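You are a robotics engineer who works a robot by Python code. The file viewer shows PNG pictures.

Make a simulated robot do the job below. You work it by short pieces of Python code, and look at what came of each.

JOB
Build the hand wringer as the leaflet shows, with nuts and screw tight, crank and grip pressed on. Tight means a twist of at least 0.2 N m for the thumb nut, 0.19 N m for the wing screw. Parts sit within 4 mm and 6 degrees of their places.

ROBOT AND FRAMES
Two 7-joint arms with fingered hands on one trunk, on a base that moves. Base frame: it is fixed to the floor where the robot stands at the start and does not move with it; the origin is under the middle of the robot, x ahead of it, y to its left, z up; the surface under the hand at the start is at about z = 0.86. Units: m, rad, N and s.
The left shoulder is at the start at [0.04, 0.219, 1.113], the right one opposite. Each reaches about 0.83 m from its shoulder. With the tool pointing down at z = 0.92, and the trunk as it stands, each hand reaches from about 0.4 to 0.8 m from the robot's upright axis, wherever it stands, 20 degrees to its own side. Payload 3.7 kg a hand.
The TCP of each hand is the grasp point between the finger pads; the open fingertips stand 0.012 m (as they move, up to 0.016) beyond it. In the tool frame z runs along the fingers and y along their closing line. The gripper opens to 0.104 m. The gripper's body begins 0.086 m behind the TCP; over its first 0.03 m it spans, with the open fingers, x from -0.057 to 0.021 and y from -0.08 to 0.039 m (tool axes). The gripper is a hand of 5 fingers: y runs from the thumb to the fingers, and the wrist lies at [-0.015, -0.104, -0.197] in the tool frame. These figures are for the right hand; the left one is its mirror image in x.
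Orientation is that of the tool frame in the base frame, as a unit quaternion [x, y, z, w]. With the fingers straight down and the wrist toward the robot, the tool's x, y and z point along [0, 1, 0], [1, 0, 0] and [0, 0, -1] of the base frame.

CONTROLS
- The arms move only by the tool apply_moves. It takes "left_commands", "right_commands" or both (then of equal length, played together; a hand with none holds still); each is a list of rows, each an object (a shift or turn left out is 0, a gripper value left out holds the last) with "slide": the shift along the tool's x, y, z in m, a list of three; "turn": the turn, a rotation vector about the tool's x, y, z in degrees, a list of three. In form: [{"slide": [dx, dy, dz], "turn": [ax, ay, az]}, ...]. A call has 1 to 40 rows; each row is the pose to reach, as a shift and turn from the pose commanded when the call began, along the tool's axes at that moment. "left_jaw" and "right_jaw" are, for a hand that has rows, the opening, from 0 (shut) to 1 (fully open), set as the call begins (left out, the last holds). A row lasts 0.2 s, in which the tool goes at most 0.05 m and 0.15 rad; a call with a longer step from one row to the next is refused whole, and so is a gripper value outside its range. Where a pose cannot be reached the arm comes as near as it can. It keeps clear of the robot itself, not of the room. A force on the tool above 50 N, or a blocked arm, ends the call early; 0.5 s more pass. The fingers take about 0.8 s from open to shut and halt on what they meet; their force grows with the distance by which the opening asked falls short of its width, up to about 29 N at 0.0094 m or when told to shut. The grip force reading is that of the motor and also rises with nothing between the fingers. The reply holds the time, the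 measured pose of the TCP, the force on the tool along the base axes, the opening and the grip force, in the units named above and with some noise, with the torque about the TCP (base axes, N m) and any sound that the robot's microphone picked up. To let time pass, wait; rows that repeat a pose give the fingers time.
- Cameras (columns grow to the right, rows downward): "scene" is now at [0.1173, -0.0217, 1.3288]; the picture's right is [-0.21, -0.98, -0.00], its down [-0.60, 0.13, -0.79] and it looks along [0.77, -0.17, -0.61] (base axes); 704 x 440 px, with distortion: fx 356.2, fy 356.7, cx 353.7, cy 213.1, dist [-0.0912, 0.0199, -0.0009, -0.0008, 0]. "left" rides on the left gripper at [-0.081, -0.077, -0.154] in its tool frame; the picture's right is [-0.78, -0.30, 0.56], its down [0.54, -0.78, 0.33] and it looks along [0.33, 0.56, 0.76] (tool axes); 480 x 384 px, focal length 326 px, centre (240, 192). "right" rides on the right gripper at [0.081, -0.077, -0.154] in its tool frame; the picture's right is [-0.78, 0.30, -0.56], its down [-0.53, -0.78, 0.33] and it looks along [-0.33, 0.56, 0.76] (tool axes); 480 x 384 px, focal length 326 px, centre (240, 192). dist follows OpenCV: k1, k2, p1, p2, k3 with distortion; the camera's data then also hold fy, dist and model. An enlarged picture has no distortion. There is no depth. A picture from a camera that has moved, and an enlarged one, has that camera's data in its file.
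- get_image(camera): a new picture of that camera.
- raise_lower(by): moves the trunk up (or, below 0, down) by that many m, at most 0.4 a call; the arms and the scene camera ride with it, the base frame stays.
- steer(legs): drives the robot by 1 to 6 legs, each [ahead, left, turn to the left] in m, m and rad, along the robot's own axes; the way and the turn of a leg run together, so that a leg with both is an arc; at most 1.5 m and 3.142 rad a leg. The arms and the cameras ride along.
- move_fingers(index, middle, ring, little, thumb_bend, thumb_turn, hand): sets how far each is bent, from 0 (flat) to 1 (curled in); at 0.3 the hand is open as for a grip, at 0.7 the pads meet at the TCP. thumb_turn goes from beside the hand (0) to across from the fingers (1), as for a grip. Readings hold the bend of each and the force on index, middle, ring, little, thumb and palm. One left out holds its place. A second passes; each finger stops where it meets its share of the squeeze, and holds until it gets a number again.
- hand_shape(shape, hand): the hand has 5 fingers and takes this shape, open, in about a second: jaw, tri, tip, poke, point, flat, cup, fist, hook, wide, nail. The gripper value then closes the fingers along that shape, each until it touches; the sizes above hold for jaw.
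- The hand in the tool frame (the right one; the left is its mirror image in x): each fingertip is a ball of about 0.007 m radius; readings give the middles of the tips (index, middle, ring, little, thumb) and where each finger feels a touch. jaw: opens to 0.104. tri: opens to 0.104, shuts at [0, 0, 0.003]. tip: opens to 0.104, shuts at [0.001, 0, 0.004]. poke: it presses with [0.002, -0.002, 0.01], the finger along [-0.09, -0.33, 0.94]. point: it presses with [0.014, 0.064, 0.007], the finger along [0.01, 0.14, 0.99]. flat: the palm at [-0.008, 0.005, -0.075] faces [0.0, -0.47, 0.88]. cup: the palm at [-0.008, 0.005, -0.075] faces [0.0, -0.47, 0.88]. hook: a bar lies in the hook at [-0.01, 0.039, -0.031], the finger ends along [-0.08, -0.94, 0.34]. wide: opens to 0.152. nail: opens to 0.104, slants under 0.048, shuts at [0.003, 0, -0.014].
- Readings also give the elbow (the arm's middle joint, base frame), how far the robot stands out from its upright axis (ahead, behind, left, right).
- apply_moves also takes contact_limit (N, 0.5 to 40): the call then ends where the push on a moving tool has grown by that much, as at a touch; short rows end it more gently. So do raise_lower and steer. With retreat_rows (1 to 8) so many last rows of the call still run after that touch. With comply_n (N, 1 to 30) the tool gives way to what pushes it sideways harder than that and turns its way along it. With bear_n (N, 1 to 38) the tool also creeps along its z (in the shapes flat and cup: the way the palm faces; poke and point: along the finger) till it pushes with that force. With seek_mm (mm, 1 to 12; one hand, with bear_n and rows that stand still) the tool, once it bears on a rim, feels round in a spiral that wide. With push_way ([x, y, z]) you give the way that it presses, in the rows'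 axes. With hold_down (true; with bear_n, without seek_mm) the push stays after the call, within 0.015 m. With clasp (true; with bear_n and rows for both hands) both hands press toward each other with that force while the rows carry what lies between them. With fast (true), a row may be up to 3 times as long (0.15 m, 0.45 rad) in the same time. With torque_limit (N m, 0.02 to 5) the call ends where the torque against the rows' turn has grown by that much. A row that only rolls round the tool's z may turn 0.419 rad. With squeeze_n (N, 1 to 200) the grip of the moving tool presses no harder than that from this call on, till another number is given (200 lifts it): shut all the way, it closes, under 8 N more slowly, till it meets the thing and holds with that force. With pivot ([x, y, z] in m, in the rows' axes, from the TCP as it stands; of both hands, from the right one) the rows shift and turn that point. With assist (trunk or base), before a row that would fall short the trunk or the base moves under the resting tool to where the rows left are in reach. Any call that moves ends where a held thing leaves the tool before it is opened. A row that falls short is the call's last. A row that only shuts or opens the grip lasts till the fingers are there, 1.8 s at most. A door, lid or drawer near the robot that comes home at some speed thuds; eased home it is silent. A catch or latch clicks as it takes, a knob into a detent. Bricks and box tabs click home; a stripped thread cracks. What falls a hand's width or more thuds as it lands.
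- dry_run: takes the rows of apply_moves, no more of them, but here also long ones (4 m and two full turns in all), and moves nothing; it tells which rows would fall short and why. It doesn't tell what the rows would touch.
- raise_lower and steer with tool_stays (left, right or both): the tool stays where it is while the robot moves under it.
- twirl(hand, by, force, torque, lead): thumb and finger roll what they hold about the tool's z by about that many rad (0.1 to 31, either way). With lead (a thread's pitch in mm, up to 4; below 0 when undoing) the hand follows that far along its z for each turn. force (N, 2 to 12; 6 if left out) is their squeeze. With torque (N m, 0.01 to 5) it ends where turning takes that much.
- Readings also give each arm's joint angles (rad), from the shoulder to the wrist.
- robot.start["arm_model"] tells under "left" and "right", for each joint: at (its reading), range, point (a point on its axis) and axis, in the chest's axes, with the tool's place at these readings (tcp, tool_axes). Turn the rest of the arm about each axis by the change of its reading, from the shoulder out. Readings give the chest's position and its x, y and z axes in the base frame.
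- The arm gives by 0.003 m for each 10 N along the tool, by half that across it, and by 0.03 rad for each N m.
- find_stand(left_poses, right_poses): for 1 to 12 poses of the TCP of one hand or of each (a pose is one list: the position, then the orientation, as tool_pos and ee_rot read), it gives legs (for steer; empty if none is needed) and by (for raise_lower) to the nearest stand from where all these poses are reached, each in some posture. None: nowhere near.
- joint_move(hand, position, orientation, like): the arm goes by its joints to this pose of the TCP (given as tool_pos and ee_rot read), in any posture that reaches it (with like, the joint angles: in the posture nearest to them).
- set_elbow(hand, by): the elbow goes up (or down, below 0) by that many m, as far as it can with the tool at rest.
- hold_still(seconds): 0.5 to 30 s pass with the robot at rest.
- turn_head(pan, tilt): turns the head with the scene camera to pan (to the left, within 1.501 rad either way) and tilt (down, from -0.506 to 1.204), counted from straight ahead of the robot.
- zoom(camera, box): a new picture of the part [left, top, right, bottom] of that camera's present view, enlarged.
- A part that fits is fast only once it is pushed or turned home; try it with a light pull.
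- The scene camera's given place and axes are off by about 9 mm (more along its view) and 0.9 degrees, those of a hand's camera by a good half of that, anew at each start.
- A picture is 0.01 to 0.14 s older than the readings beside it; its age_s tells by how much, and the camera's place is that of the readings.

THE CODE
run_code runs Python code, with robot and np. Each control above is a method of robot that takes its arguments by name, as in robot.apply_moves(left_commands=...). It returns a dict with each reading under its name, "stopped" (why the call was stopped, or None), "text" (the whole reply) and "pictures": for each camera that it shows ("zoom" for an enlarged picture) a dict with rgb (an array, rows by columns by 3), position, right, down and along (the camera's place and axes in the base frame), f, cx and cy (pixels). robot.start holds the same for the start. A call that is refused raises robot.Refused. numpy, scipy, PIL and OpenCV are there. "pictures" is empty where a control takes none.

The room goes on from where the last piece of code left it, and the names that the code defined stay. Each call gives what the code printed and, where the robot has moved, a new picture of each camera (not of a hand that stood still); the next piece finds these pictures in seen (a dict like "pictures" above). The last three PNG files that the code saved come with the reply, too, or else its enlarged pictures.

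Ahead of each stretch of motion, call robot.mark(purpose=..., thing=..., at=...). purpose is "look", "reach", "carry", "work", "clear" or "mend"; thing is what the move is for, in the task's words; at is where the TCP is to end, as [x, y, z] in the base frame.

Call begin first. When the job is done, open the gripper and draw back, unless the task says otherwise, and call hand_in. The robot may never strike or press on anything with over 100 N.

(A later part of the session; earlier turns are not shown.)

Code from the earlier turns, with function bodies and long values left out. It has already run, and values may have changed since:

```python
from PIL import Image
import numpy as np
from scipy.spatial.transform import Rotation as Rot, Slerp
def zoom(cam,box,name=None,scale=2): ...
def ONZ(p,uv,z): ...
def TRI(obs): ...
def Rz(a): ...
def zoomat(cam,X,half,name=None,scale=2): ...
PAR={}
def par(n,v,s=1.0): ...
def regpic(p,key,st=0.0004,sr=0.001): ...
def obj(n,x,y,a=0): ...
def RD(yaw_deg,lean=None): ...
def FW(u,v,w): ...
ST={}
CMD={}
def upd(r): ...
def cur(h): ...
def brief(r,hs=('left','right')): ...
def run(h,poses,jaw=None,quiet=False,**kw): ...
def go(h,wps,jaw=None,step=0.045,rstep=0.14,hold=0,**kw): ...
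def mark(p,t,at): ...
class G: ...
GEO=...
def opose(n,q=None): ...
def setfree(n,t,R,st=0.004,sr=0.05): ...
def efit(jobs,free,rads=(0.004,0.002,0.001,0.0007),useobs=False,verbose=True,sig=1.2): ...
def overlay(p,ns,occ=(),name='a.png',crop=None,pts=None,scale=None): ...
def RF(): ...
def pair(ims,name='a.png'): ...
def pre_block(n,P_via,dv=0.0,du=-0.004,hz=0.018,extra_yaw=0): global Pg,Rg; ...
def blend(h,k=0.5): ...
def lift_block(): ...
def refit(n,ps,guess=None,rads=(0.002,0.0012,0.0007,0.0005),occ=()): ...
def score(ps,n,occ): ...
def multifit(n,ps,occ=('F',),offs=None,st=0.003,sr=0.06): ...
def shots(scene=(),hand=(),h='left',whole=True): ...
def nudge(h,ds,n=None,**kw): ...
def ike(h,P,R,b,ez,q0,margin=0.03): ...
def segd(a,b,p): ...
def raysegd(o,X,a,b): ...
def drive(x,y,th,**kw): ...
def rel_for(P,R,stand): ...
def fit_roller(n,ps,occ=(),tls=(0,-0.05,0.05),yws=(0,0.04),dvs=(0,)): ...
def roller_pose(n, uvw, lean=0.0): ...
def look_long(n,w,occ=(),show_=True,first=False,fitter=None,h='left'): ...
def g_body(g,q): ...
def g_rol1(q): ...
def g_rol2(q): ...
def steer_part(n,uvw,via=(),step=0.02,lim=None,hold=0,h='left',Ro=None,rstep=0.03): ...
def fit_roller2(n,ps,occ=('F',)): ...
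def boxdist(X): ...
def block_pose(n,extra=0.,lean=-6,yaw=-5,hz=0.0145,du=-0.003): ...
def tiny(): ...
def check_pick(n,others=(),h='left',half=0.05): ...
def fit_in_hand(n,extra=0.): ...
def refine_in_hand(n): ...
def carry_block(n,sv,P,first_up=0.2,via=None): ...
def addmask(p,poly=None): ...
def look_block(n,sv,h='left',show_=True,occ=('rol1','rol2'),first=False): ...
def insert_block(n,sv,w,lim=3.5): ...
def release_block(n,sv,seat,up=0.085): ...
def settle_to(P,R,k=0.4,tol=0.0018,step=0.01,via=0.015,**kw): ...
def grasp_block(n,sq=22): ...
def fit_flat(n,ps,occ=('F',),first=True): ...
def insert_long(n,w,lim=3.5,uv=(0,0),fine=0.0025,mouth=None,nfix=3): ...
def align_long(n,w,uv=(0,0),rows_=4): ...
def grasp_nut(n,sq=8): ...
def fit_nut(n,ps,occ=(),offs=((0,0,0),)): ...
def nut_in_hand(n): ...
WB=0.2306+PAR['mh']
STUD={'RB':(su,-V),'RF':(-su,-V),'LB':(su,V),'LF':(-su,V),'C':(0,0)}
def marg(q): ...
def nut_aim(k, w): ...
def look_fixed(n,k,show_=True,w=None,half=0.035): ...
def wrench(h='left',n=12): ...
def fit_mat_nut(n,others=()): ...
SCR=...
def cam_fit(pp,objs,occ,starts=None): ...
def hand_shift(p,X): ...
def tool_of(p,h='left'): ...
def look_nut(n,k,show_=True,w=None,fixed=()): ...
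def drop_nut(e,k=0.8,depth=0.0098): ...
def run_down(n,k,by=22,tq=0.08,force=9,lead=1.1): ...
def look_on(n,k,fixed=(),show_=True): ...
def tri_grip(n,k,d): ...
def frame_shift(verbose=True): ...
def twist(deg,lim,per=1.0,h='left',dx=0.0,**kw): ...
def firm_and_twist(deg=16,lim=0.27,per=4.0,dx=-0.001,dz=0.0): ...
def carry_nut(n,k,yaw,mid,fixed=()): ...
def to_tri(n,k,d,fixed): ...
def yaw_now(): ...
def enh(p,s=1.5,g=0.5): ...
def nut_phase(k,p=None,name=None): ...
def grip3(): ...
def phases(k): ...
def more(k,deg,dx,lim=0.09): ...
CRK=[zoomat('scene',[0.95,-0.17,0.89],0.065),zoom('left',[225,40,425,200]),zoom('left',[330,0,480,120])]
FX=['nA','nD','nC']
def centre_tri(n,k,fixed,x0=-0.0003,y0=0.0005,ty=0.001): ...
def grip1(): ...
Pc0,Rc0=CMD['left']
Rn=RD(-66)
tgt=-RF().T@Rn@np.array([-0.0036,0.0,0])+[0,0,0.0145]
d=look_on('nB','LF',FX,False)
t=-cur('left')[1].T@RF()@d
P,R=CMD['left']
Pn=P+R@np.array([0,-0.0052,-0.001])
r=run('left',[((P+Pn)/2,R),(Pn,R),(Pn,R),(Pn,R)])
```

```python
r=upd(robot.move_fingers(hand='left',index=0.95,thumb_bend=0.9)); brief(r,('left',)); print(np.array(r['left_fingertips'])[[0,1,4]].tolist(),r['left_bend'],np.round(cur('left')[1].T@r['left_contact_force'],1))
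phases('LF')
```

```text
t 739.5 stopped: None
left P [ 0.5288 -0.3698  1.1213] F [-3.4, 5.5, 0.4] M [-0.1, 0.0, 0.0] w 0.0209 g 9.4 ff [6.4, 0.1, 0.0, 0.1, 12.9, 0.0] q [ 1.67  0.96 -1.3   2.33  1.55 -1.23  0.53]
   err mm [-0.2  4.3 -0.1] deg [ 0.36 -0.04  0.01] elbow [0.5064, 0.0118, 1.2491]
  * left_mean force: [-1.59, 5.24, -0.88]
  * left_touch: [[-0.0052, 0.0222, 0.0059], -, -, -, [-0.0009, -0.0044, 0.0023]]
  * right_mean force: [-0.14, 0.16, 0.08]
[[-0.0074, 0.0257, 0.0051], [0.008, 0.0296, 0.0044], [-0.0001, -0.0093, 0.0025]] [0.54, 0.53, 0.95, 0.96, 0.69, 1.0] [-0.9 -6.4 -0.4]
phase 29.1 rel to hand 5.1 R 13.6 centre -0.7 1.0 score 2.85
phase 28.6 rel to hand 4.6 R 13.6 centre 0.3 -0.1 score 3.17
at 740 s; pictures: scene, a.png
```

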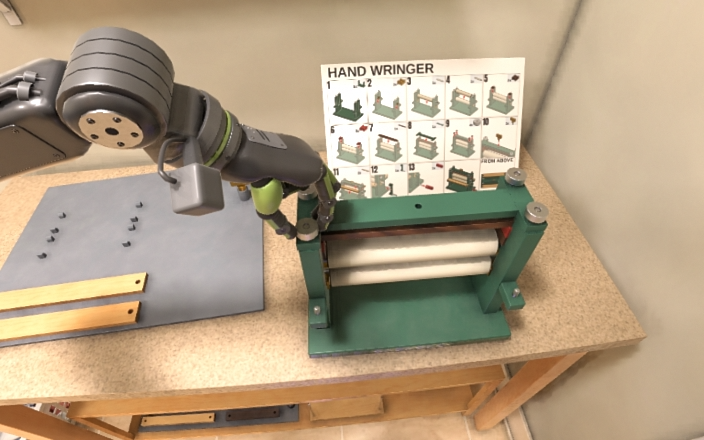

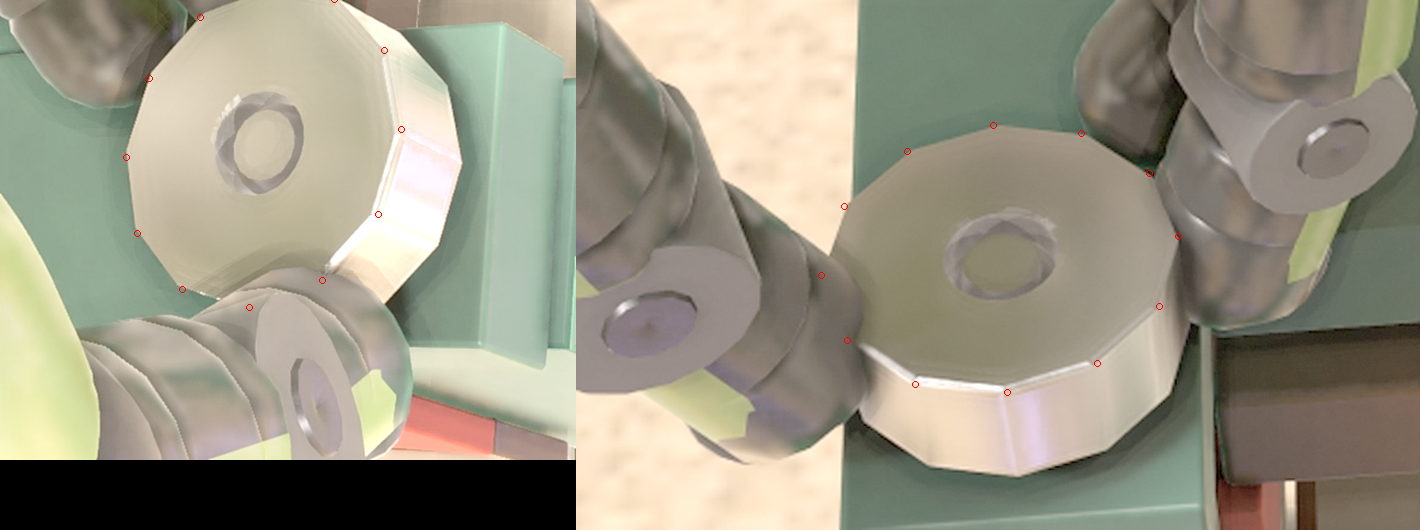

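```python
P,R=CMD['left']; Rn=RD(-72)
r=run('left',[(P+R@np.array([0,0.003,0]),R)]*2,jaw=0.42,squeeze_n=200,quiet=True); print(r['left_shape'],np.array(r['left_fingertips'])[[0,1,4]].tolist(),r['left_finger forces'])
Pn=P+R@np.array([-0.0028,0.0036,0.0])
r=go('left',[(Pn,Rn)],rstep=0.06,hold=2,quiet=True); print(np.array(r['left_fingertips'])[[0,1,4]].tolist())
def centre_tri(n,k,fixed,x0=-0.0003,y0=0.0005,ty=0.001,z0=0.0145):
    R=CMD['left'][1]; tgt=-RF().T@R@np.array([x0,y0,0])+[0,0,z0]
    for it in range(3):
        d=look_on(n,k,fixed); t=-cur('left')[1].T@RF()@d; print('nut in tool',np.round(t*1000,1))
        if abs(t[0]-x0)<0.0007 and abs(t[1]-y0)<ty and abs(t[2]-z0)<0.0009: return True
        if it==2: return False
        c=0.75*(tgt-d); r=nudge('left',[c,c],quiet=True)
ok=centre_tri('nB','LF',FX,-0.0004,0.0012)
print(ok); ph,_=nut_phase('LF')
```

```text
tri [[-0.0068, 0.0324, 0.0051], [0.0085, 0.0379, 0.0037], [0.0001, -0.0276, 0.0038]] [0.1, 0.0, 0.1, 0.1, 0.0, 0.0]
[[-0.0084, 0.0287, 0.004], [0.0078, 0.0293, 0.0035], [0.0001, -0.0296, 0.0026]]
scores 0.86 0.73 0.75 gap under nut mm 0.0 TCP-stud [-0.7  2.3 14.3] readings [ 0.1  1.4 14.7]
nut in tool [-0.2  2.5 14.3]
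scores 0.79 0.71 0.75 gap under nut mm -0.1 TCP-stud [-0.   1.8 14.4] readings [ 0.7  0.8 14.1]
nut in tool [-0.7  1.7 14.4]
True
phase 27.7 rel to hand 9.5 R 13.6 centre -1.1 0.4 score 3.36
at 743 s; pictures: scene, left, a.png
```

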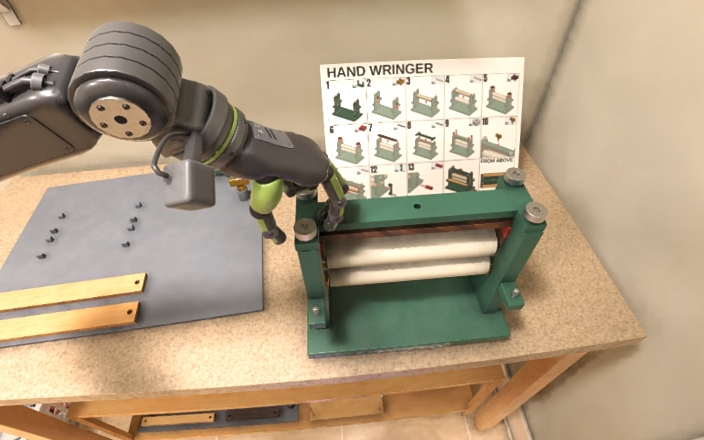

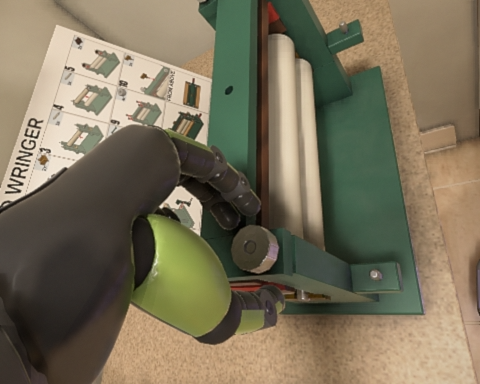

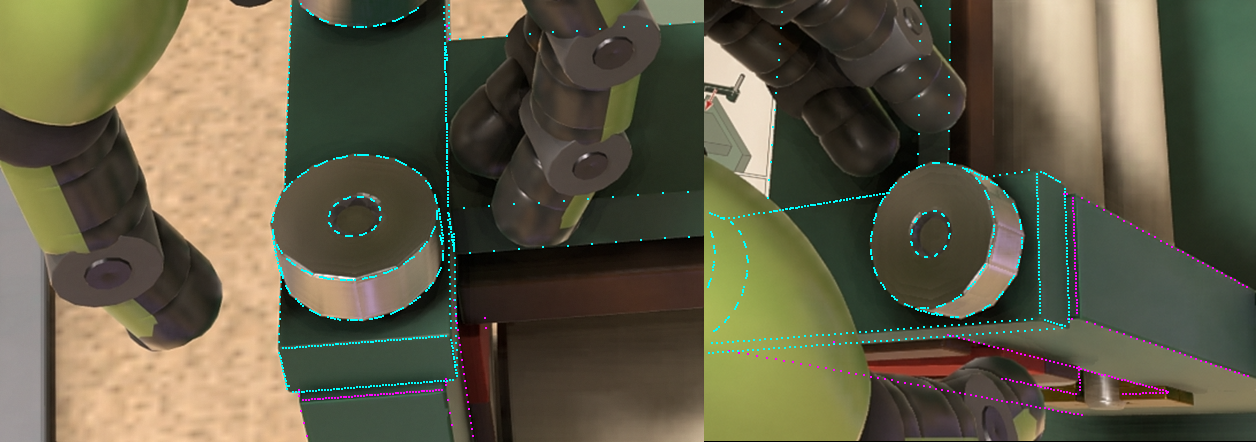

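```python
def state():
    r=ST; ft=np.array(r['left_fingertips']); F=cur('left')[1].T@np.array(r['left_contact_force'])
    print('T %.2f g %.1f ff %s tips %s F %s'%(r['left_moment'][2],r['left_gripper_force'],[r['left_finger forces'][i] for i in(0,1,4)],np.round(ft[[0,1,4],:2]*1000,1).tolist(),np.round(F,1))); return r['left_moment'][2],ft,F
def twist_fb(total=24,stepd=4,goal=0.265):
    done=0; hi=0
    while done<total:
        T,ft,F=state()
        hi=hi+1 if T>=goal else 0
        if T>=goal+0.03 or hi>=2: print('goal'); return True
        if min(ft[0,1],ft[1,1])<0.0108 or np.linalg.norm(F)>12 or ft[4,0]<-0.008: print('slipping'); return False
        dx=-np.clip((5.5-F[0])/2500+0.0004,0,0.0018); s=stepd if T<goal else 1.5
        P,R=CMD['left']; N=3
        r=run('left',[(P+R@np.array([dx*(i+1)/N,0,0]),R@Rz(np.radians(s*(i+1)/N))) for i in range(N)],quiet=True,torque_limit=max(0.06,0.33-T)); done+=s
        if r['stopped']: print(r['stopped'][:70])
    state(); return False
r=grip1(); T,ft,F=state()
if ST['left_gripper_force']>26 and abs(ft[0,1]-ft[1,1])<0.004: print(twist_fb())
phases('LF')
```

```text
22.0 [11.2, 9.7, 0.1, 0.1, 20.1, 0.0] [[-0.0104, 0.0149, 0.004], [0.0093, 0.0157, 0.0029], [0.0005, -0.0178, 0.0022]] [-1.1  0.5  0.5] [-0.06, 0.0, -0.04]
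T -0.04 g 22.0 ff [11.2, 9.7, 20.1] tips [[-10.4, 14.9], [9.3, 15.7], [0.5, -17.8]] F [-1.1  0.5  0.5]
phase 29.7 rel to hand 11.7 R 13.3 centre 1.1 -1.1 score 3.22
phase 26.9 rel to hand 8.8 R 13.5 centre 0.1 0.1 score 3.09
at 744 s; pictures: scene, left, a.png
```

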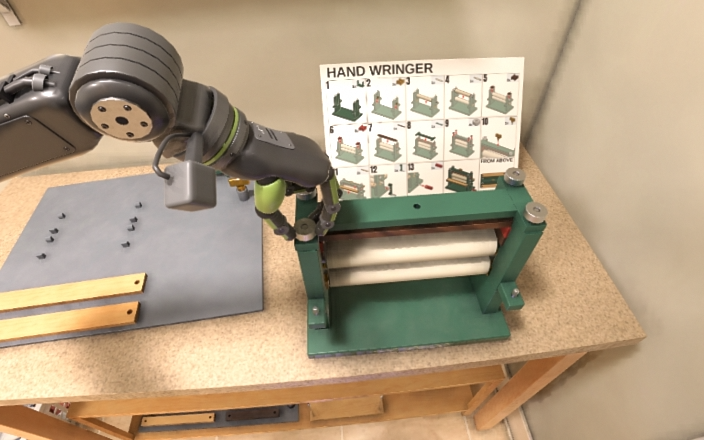

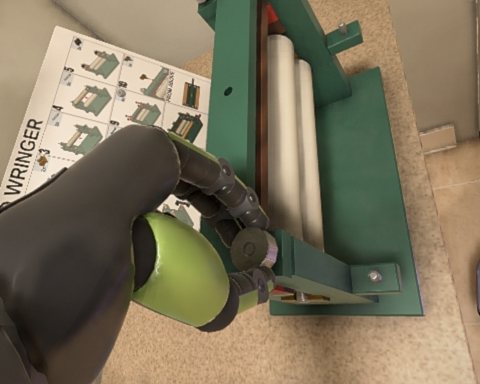

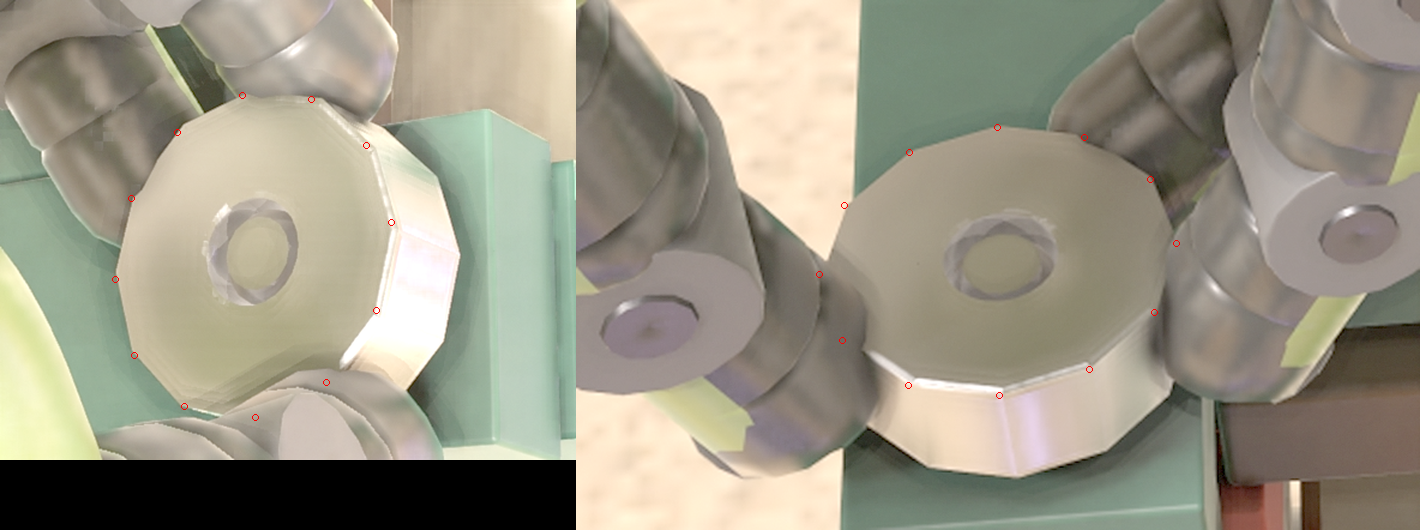

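```python
r=upd(robot.hold_still(seconds=1.0)); T,ft,F=state()
print(twist_fb())
phases('LF')
```

```text
T 0.03 g 19.8 ff [16.7, 12.7, 24.3] tips [[-11.2, 14.7], [10.7, 11.2], [-1.4, -17.0]] F [0.9 1.  0.2]
T 0.03 g 19.8 ff [16.7, 12.7, 24.3] tips [[-11.2, 14.7], [10.7, 11.2], [-1.4, -17.0]] F [0.9 1.  0.2]
T 0.12 g 28.7 ff [16.3, 14.1, 25.8] tips [[-11.2, 14.7], [10.7, 11.2], [-0.7, -17.2]] F [ 3.9 -0.7 -0.4]
T 0.03 g 29.0 ff [14.1, 16.7, 26.7] tips [[-7.2, 13.7], [7.2, 14.5], [0.2, -19.7]] F [ 0.5  2.1 -0.5]
T 0.09 g 29.4 ff [13.6, 13.4, 25.8] tips [[-9.7, 13.5], [8.2, 14.9], [-1.1, -18.5]] F [2.6 0.2 0.5]
T -0.07 g 28.8 ff [11.0, 14.9, 24.3] tips [[-8.8, 8.9], [9.8, 15.7], [0.8, -18.8]] F [-2.  -0.6  1.8]
slipping
False
phase 27.3 rel to hand 25.4 R 13.5 centre 0.3 0.6 score 2.72
phase 26.5 rel to hand 24.6 R 13.6 centre 0.1 -0.0 score 2.89
at 750 s; pictures: scene, left, a.png
```

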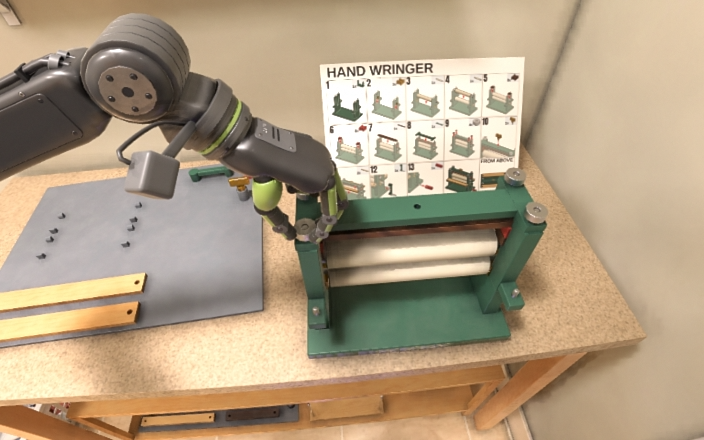

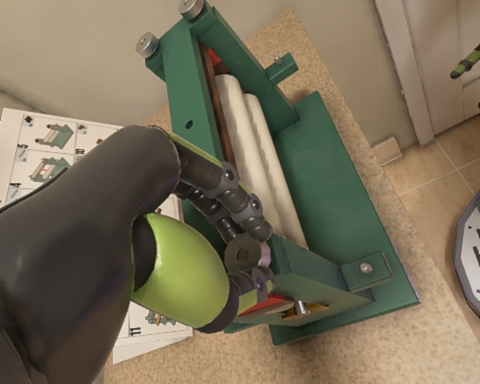

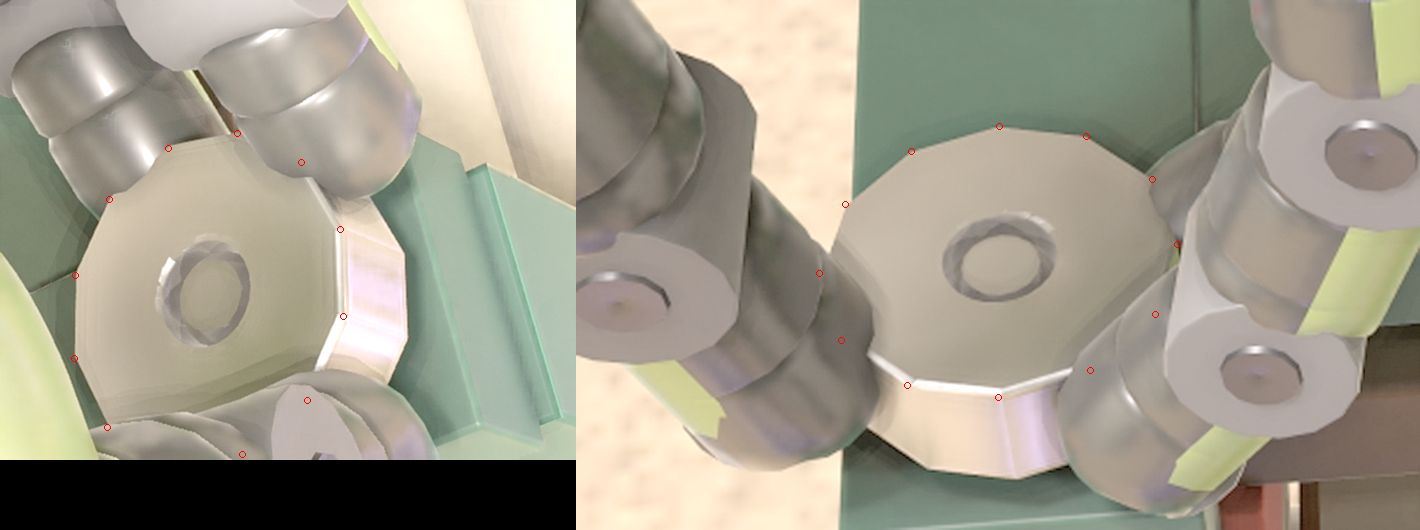

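```python
P,R=CMD['left']; Rn=RD(-73)
r=run('left',[(P+R@np.array([0.002,0,0]),R)],jaw=0.42,quiet=True)
Pn=P+R@np.array([0.0058,0.0,0.0003])
r=go('left',[(Pn,Rn)],rstep=0.08,hold=2,quiet=True); print(np.array(r['left_fingertips'])[[0,1,4]].tolist())
ok=centre_tri('nB','LF',FX,-0.0003,0.0008,z0=0.014)
print(ok); ph,_=nut_phase('LF')
if ok:
    r=run('left',[CMD['left']]*2,jaw=0.0,squeeze_n=18,quiet=True); state()
    r=upd(robot.hold_still(seconds=0.5)); T,ft,F=state()
    if abs(ft[0,1]-ft[1,1])<0.004: print(twist_fb())
    phases('LF')
```

```text
[[-0.0087, 0.0284, 0.004], [0.0084, 0.0284, 0.0041], [-0.0005, -0.03, 0.0023]]
scores 0.87 0.69 0.76 gap under nut mm -0.1 TCP-stud [-0.1 -1.3 15.5] readings [-0.8 -1.1 14.9]
nut in tool [ 0.6 -1.3 15.5]
scores 0.68 0.69 0.75 gap under nut mm -0.1 TCP-stud [-0.4  0.7 15. ] readings [-0.2  0.4 14.1]
nut in tool [ 0.2  0.8 15. ]
scores 0.85 0.72 0.75 gap under nut mm -0.1 TCP-stud [ 0.1  0.3 13.7] readings [ 0.6  0.1 13.2]
nut in tool [-0.2  0.3 13.7]
True
phase 27.8 rel to hand 10.9 R 13.7 centre 1.0 0.3 score 3.35
T 0.00 g 13.0 ff [7.6, 5.9, 12.0] tips [[-9.0, 16.0], [8.7, 16.2], [-0.5, -17.5]] F [-1.2 -0.4 -0.1]
T 0.01 g 12.5 ff [7.2, 5.8, 11.7] tips [[-8.7, 16.3], [8.7, 16.2], [-0.5, -17.5]] F [-0.7  0.2 -0.5]
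T 0.01 g 12.5 ff [7.2, 5.8, 11.7] tips [[-8.7, 16.3], [8.7, 16.2], [-0.5, -17.5]] F [-0.7  0.2 -0.5]
T 0.05 g 17.9 ff [7.7, 6.3, 13.5] tips [[-8.7, 16.3], [8.5, 15.2], [-0.4, -17.7]] F [ 1.4 -0.3 -1.8]
T 0.07 g 18.6 ff [9.1, 10.6, 18.1] tips [[-8.8, 15.0], [8.5, 15.2], [-2.3, -17.9]] F [ 4.5 -0.4 -1.9]
T 0.16 g 17.7 ff [9.4, 12.6, 17.3] tips [[-9.5, 14.9], [9.2, 15.1], [-2.3, -17.9]] F [ 6.2  1.5 -1.9]
T 0.21 g 18.2 ff [9.5, 13.4, 18.0] tips [[-9.5, 14.9], [9.2, 15.1], [-2.8, -18.0]] F [ 6.   0.8 -0.2]
T 0.28 g 18.4 ff [9.3, 14.1, 19.3] tips [[-9.5, 14.9], [9.2, 15.1], [-2.8, -18.0]] F [ 5.  -0.8  0. ]
T 0.14 g 17.9 ff [6.0, 10.8, 17.6] tips [[-8.9, 11.6], [9.3, 17.1], [1.2, -17.5]] F [-0.9 -1.9 -0.6]
T 0.18 g 17.8 ff [5.7, 11.6, 18.2] tips [[-9.2, 11.0], [9.3, 17.1], [0.6, -17.0]] F [-1.3 -1.8 -0.8]
False
phase 25.7 rel to hand 3.7 R 13.4 centre -0.6 -0.7 score 3.11
phase 27.2 rel to hand 5.2 R 13.5 centre -0.0 -0.1 score 3.27
at 762 s; pictures: scene, left, a.png
```

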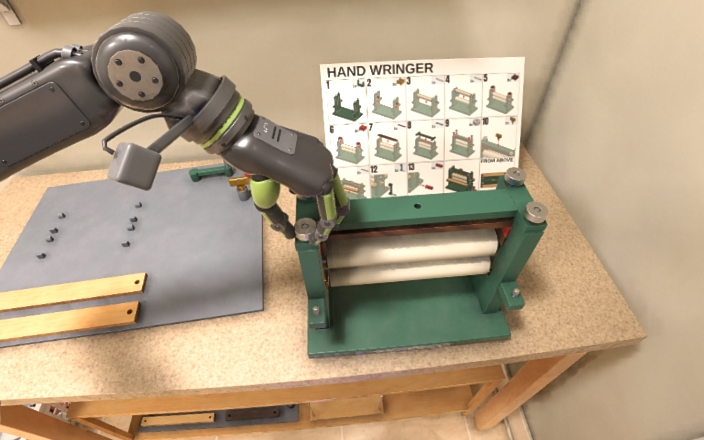

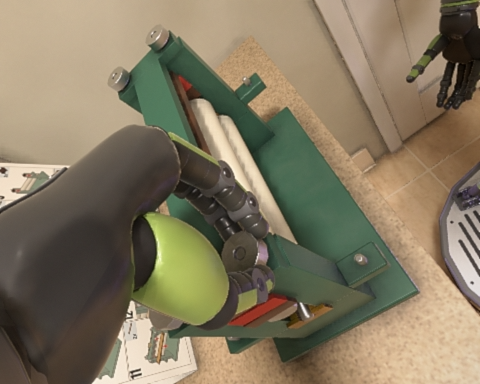

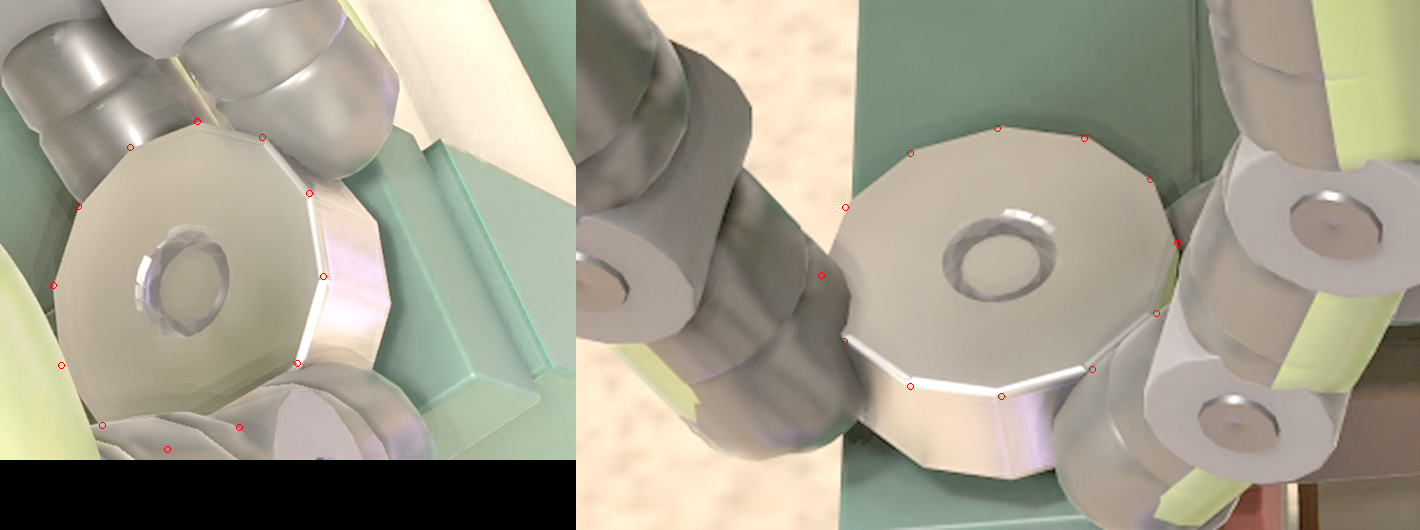

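```python
P,R=CMD['left']; Rn=RD(-72)
r=run('left',[(P+R@np.array([0.003,0,0]),R)],jaw=0.42,quiet=True)
Pn=FW(*STUD['LF'],WB+0.0138)+(P-cur('left')[0])*0.0
r=go('left',[(Pn,Rn)],rstep=0.09,hold=2,quiet=True)
ok=centre_tri('nB','LF',FX,-0.0005,0.0006,z0=0.0138)
print(ok); phases('LF')
def twist_fb(total=24,stepd=4,goal=0.28,L=5.0):
    done=0; hi=0
    while done<total:
        T,ft,F=state()
        hi=hi+1 if T>=goal else 0
        if T>=goal+0.025 or hi>=2: print('goal'); return True
        if min(ft[0,1],ft[1,1])<0.012 or np.linalg.norm(F)>12 or ft[4,0]<-0.008: print('slipping'); return False
        dx=-np.clip((L-F[0])/2500+0.0003,0,0.0016); s=stepd if T<0.2 else 2.0
        P,R=CMD['left']; N=3
        r=run('left',[(P+R@np.array([dx*(i+1)/N,0,0]),R@Rz(np.radians(s*(i+1)/N))) for i in range(N)],quiet=True); done+=s
    state(); return False
if ok:
    r=run('left',[CMD['left']]*2,jaw=0.0,squeeze_n=21,quiet=True); T,ft,F=state()
    if abs(ft[0,1]-ft[1,1])<0.004: print(twist_fb())
    phases('LF')
```

```text
scores 0.76 0.73 0.74 gap under nut mm 0.0 TCP-stud [-0.1 -0.4 14.4] readings [ 0.6  0.3 13. ]
nut in tool [ 0.3 -0.4 14.4]
scores 0.74 0.71 0.76 gap under nut mm -0.0 TCP-stud [ 0.1  1.5 14.7] readings [ 1.   0.8 15.3]
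nut in tool [-0.7  1.3 14.7]
scores 0.77 0.72 0.74 gap under nut mm 0.0 TCP-stud [-0.   1.1 14. ] readings [ 1.4  0.1 12.8]
nut in tool [-0.4  1.  14. ]
True
phase 25.9 rel to hand 7.8 R 13.7 centre 0.7 0.4 score 3.36
phase 26.3 rel to hand 8.3 R 13.6 centre 0.5 0.0 score 3.36
T 0.01 g 15.5 ff [6.0, 7.8, 13.1] tips [[-8.8, 17.8], [9.2, 15.4], [0.0, -16.8]] F [ 1.7 -0.6  0. ]
T 0.01 g 15.5 ff [6.0, 7.8, 13.1] tips [[-8.8, 17.8], [9.2, 15.4], [0.0, -16.8]] F [ 1.7 -0.6  0. ]
T 0.05 g 21.2 ff [8.6, 14.0, 21.2] tips [[-9.0, 16.7], [8.4, 14.6], [0.0, -16.8]] F [ 4.6 -1.3 -0.4]
T 0.10 g 21.1 ff [8.9, 13.1, 20.9] tips [[-9.0, 16.7], [7.7, 13.5], [-2.5, -16.3]] F [ 4.3 -2.2  0.2]
T 0.18 g 20.9 ff [8.9, 15.6, 21.3] tips [[-9.0, 16.7], [7.7, 13.5], [-2.5, -16.3]] F [ 7.8 -0.7 -2.7]
T 0.21 g 21.1 ff [8.7, 14.8, 21.1] tips [[-9.0, 16.7], [9.3, 14.1], [-2.7, -17.1]] F [ 5.7 -1.5 -2. ]
T 0.23 g 20.6 ff [8.2, 15.8, 21.7] tips [[-9.0, 16.7], [9.0, 13.8], [-2.7, -17.1]] F [ 3.8 -2.2 -1.4]
T 0.26 g 21.5 ff [8.9, 17.0, 21.6] tips [[-9.0, 16.7], [9.0, 13.8], [-2.0, -16.8]] F [ 4.6 -0.7 -1.2]
T 0.05 g 21.1 ff [6.4, 10.6, 17.7] tips [[-8.2, 12.0], [8.5, 9.1], [9.4, 5.3]] F [11.   8.1 -3.7]
slipping
False
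phase 27.7 rel to hand 1.5 R 13.6 centre 0.4 0.8 score 2.90
phase 24.5 rel to hand 28.3 R 13.4 centre 0.1 0.2 score 3.10
at 775 s; pictures: scene, left, a.png
```

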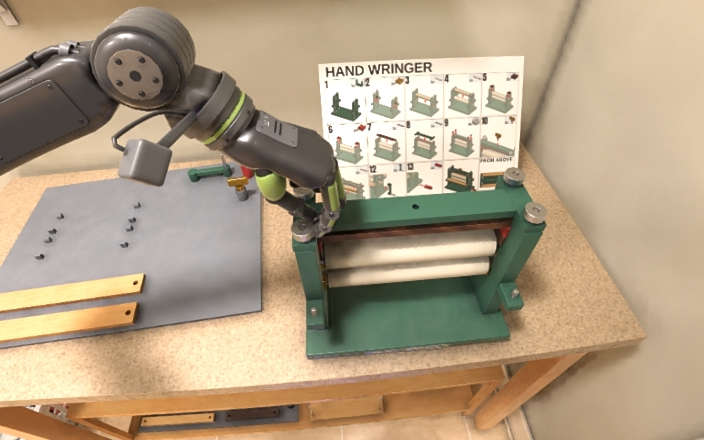

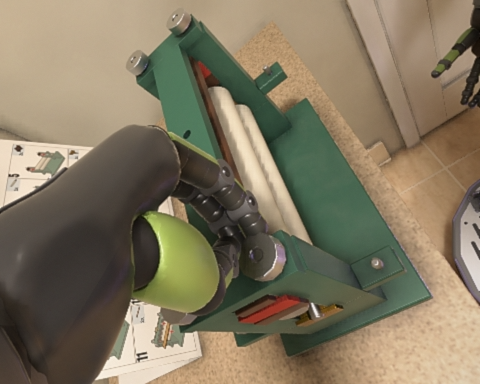

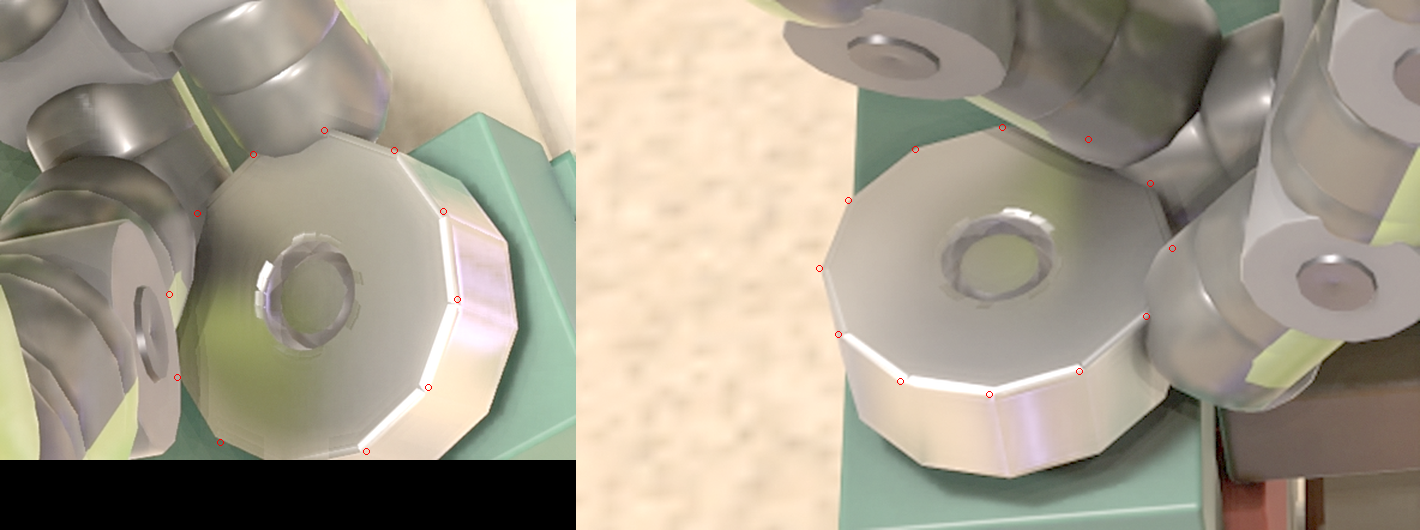

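```python
setfree('nB',FW(*STUD['LF'],WB),np.eye(3))
Pc0,Rc0=CMD['left']; P,R=cur('left')
mark('clear','thumb nut',Pc0+[0.03,0.04,0.055])
r=run('left',[((P+Pc0)/2,Rc0)]*2+[(Pc0+Rc0@np.array([0.002,0,0]),Rc0)],jaw=0.45,quiet=True); state()
phases('LF')
r=go('left',[(Pc0+[0,0,0.028],RD(-88)),(Pc0+[0.05,0.06,0.06],RD(-68))],step=0.025)
NUTS=['nA','nB','nC','nD']; frame_shift()
```

```text
T 0.04 g 0.0 ff [0.0, 0.1, 0.0] tips [[-8.4, 29.8], [8.9, 31.1], [-1.1, -35.3]] F [0.5 0.7 0.4]
phase 25.9 rel to hand 29.8 R 13.6 centre 1.0 -1.0 score 3.45
phase 25.3 rel to hand 29.2 R 13.5 centre 0.5 -0.0 score 3.41
t 777.5 stopped: None
left P [ 0.5743 -0.3202  1.1814] F [-0.3, -0.1, 0.0] M [-0.02, 0.0, -0.01] w 0.0477 g 0.1 ff [0.1, 0.0, 0.1, 0.0, 0.0, 0.1] q [ 1.74  1.07 -1.2   2.12  1.81 -1.33  0.19]
   err mm [-0.1 -1.   2.1] deg [ 0.2   0.16 -0.1 ] elbow [0.4833, 0.0407, 1.2614]
  * left joints allow a turn about the tool's z of: [2.967, -3.142]
scene correction at frame corners mm [[-0.2, 0.3, 0.4], [-0.1, 0.3, 0.5], [-0.1, 0.4, 0.4]]
at 777 s; pictures: scene, left, a.png, b.png
```

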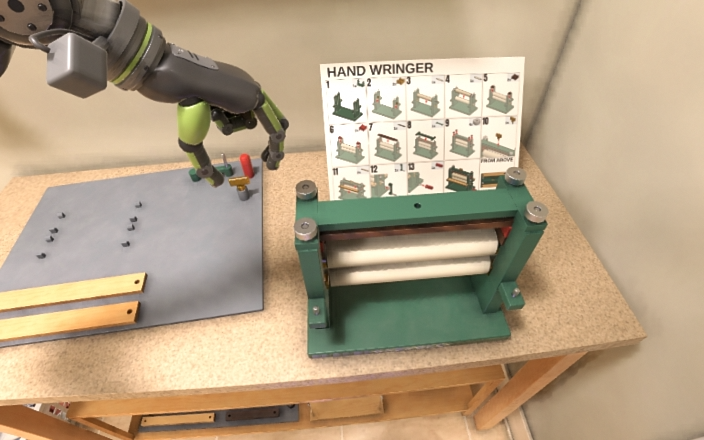

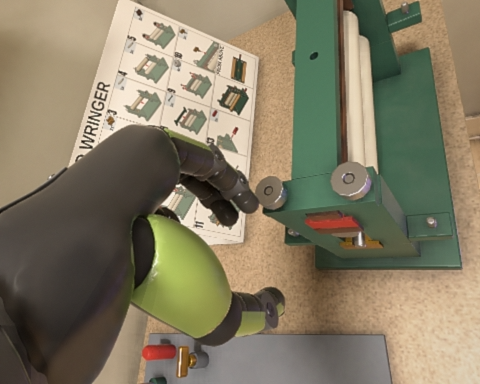

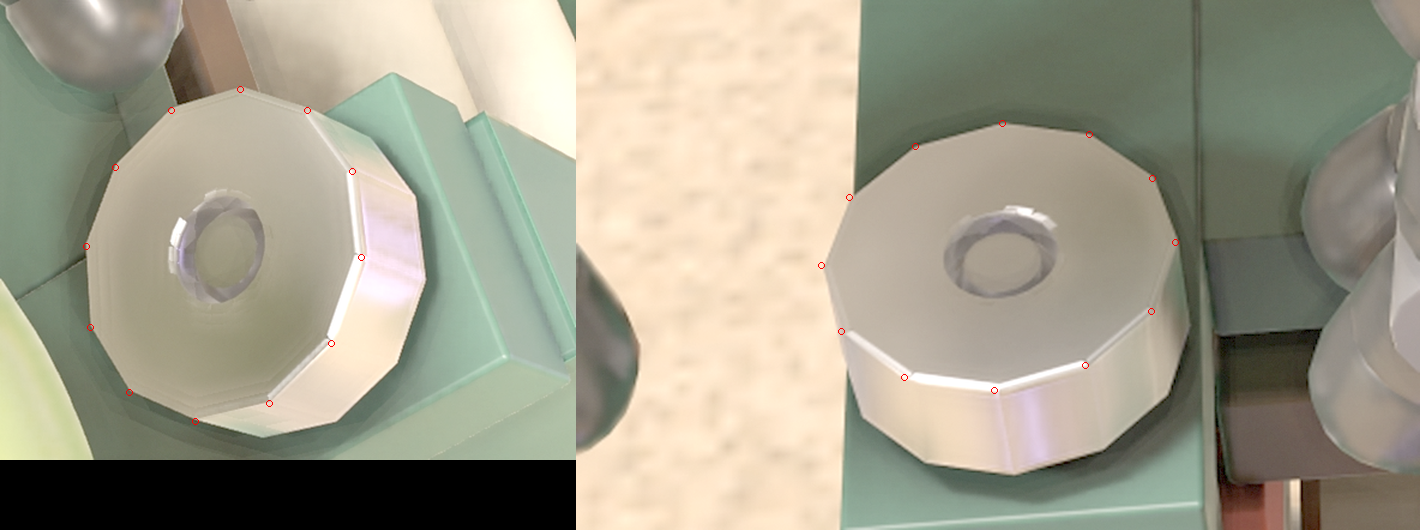

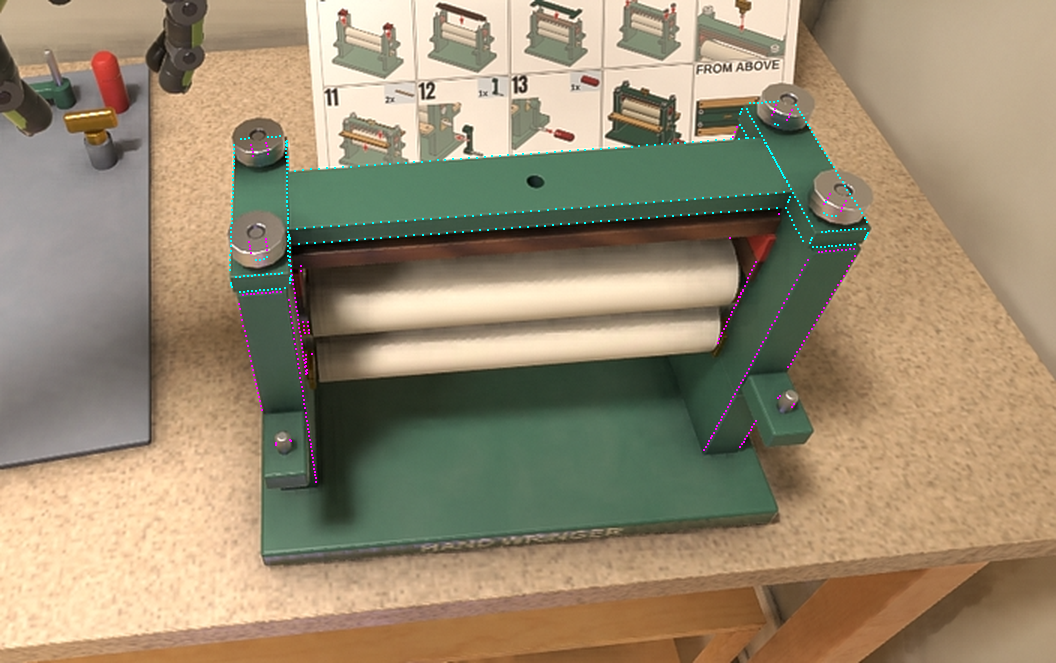

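```python
for p in SCR+CRK: p['scale']=1; p.setdefault('key','old')
print(TRI([(SCR[0],(303,141)),(SCR[1],(192,213))]))
print(ONZ(SCR[0],(368,345),PAR['zm']))
def g_screw(q):
    g=G(); g.box([-q['st'],-q['sL'],q['sh0']],[q['st'],q['sL'],q['sh1']],False)
    rr=0.0028
    for k in(1,-1):
        for z in(q['sh0']+rr,q['sh1']-rr): g.cyl([k*(q['st']-rr),-q['sL']+rr,z],[k*(q['st']-rr),q['sL']-rr,z],rr)
        for j in(1,-1): g.cyl([k*(q['st']-rr),j*(q['sL']-rr),q['sh0']+rr],[k*(q['st']-rr),j*(q['sL']-rr),q['sh1']-rr],rr)
        for z in(q['sh0']+rr,q['sh1']-rr): g.cyl([-q['st']+rr,k*(q['sL']-rr),z],[q['st']-rr,k*(q['sL']-rr),z],rr)
    g.B=[(np.array([-q['st'],-q['sL']+rr,q['sh0']+rr]),np.array([q['st'],q['sL']-rr,q['sh1']-rr])),(np.array([-q['st']+rr,-q['sL'],q['sh0']+rr]),np.array([q['st']-rr,q['sL'],q['sh1']-rr])),(np.array([-q['st']+rr,-q['sL']+rr,q['sh0']]),np.array([q['st']-rr,q['sL']-rr,q['sh1']]))]
    g.cyl([0,0,0.0005],[0,0,q['sh0']-0.001],q['sR'])
    if q['sl2']>0.001: g.cyl([0,0,-q['sl2']+0.001],[0,0,0],q['sr2'])
    return g
def g_holder(q):
    g=G(); g.cyl([0,0,0],[0,0,q['oh']],q['oR']); g.circle([0,0,0],[0,0,1],q['oR'],20); g.circle([0,0,q['oh']],[0,0,1],q['oR'],20); return g
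GEO['sc']=g_screw; GEO['ho']=g_holder
par('oh',0.027,0.004);par('oR',0.011,0.002); obj('ho',0.865,-0.235)
par('st',0.0055,0.002);par('sL',0.021,0.003);par('sh0',0.012,0.003);par('sh1',0.029,0.004);par('sR',0.008,0.002);par('sl2',0.0);par('sr2',0.004,0.001)
setfree('sc',[0.865,-0.235,PAR['zm']+0.027],np.eye(3))
pair([overlay(SCR[0],['sc','ho'],name=None,scale=1),overlay(SCR[1],['sc','ho'],name=None,scale=1.15)],'a.png')
zoom('left',[150,20,270,116],'b.png',scale=2);
```

```text
(array([ 0.8601, -0.2305,  0.927 ]), [[-4.5, 2.9], [1.8, -6.5]])
[ 0.8612 -0.2302  0.8681]
at 777 s; pictures: a.png, b.png
```

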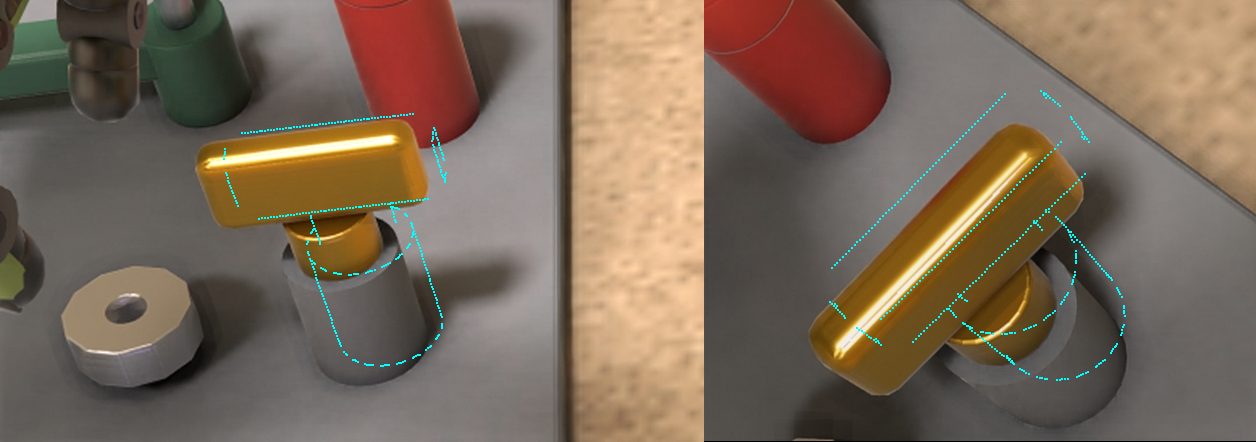

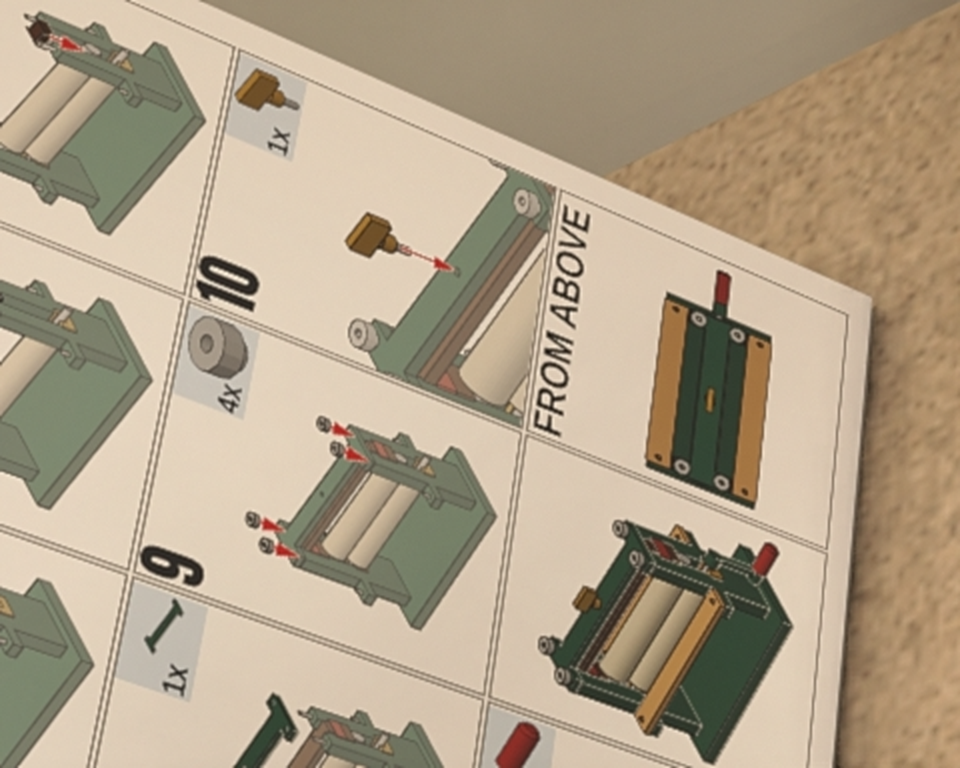

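```python
def rot(p,s=1.0,a=-78): return enh(p,s,0.8).rotate(a,expand=True,resample=Image.BICUBIC)
a=zoom('left',[195,72,265,128]); b=zoom('left',[165,22,235,78]); c=zoom('left',[195,120,265,176])
pair([rot(a,1.2,-75),rot(b,1.2,-75)],'b.png')
par('ho_x',0.8612,0.003);par('ho_y',-0.2302,0.003)
setfree('sc',[0.8612,-0.2302,PAR['zm']+0.027],np.eye(3),(0.003,0.003,0.0001),(0.02,0.02,0.1))
PAR['sh1']=0.031;PAR['sh0']=0.014
now=[zoomat('scene',[0.862,-0.23,0.90],0.045)]
for p in now: p['scale']=1
regpic(SCR[1],'lS',0.001,0.002)
efit([(p,['sc','ho'],[]) for p in (SCR[0],SCR[1],now[0])],['sc_d*','ho_x','ho_y','oh','oR','st','sL','sh0','sh1','sR','dp_lS_*'],rads=(0.003,0.002,0.001,0.0007,0.0005))
print({k:round(PAR[k],4) for k in['ho_x','ho_y','oh','oR','st','sL','sh0','sh1','sR']},opose('sc')[0],np.degrees(Rot.from_matrix(opose('sc')[1]).as_rotvec()))
pair([overlay(SCR[0],['sc','ho'],name=None,scale=1),overlay(SCR[1],['sc','ho'],name=None,scale=1.15)],'a.png')
```

```text
old/sc 85:80% old/ho 60:82% lS/sc 119:69% lS/ho 47:87% None/sc 85:95% None/ho 63:83% 
{'ho_x': np.float64(0.8606), 'ho_y': np.float64(-0.2312), 'oh': np.float64(0.0306), 'oR': np.float64(0.012), 'st': np.float64(0.0048), 'sL': np.float64(0.0216), 'sh0': np.float64(0.0135), 'sh1': np.float64(0.0319), 'sR': np.float64(0.009)} [ 0.8604 -0.2313  0.8951] [0.2472 0.1865 1.4726]
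at 777 s; pictures: b.png, a.png
```

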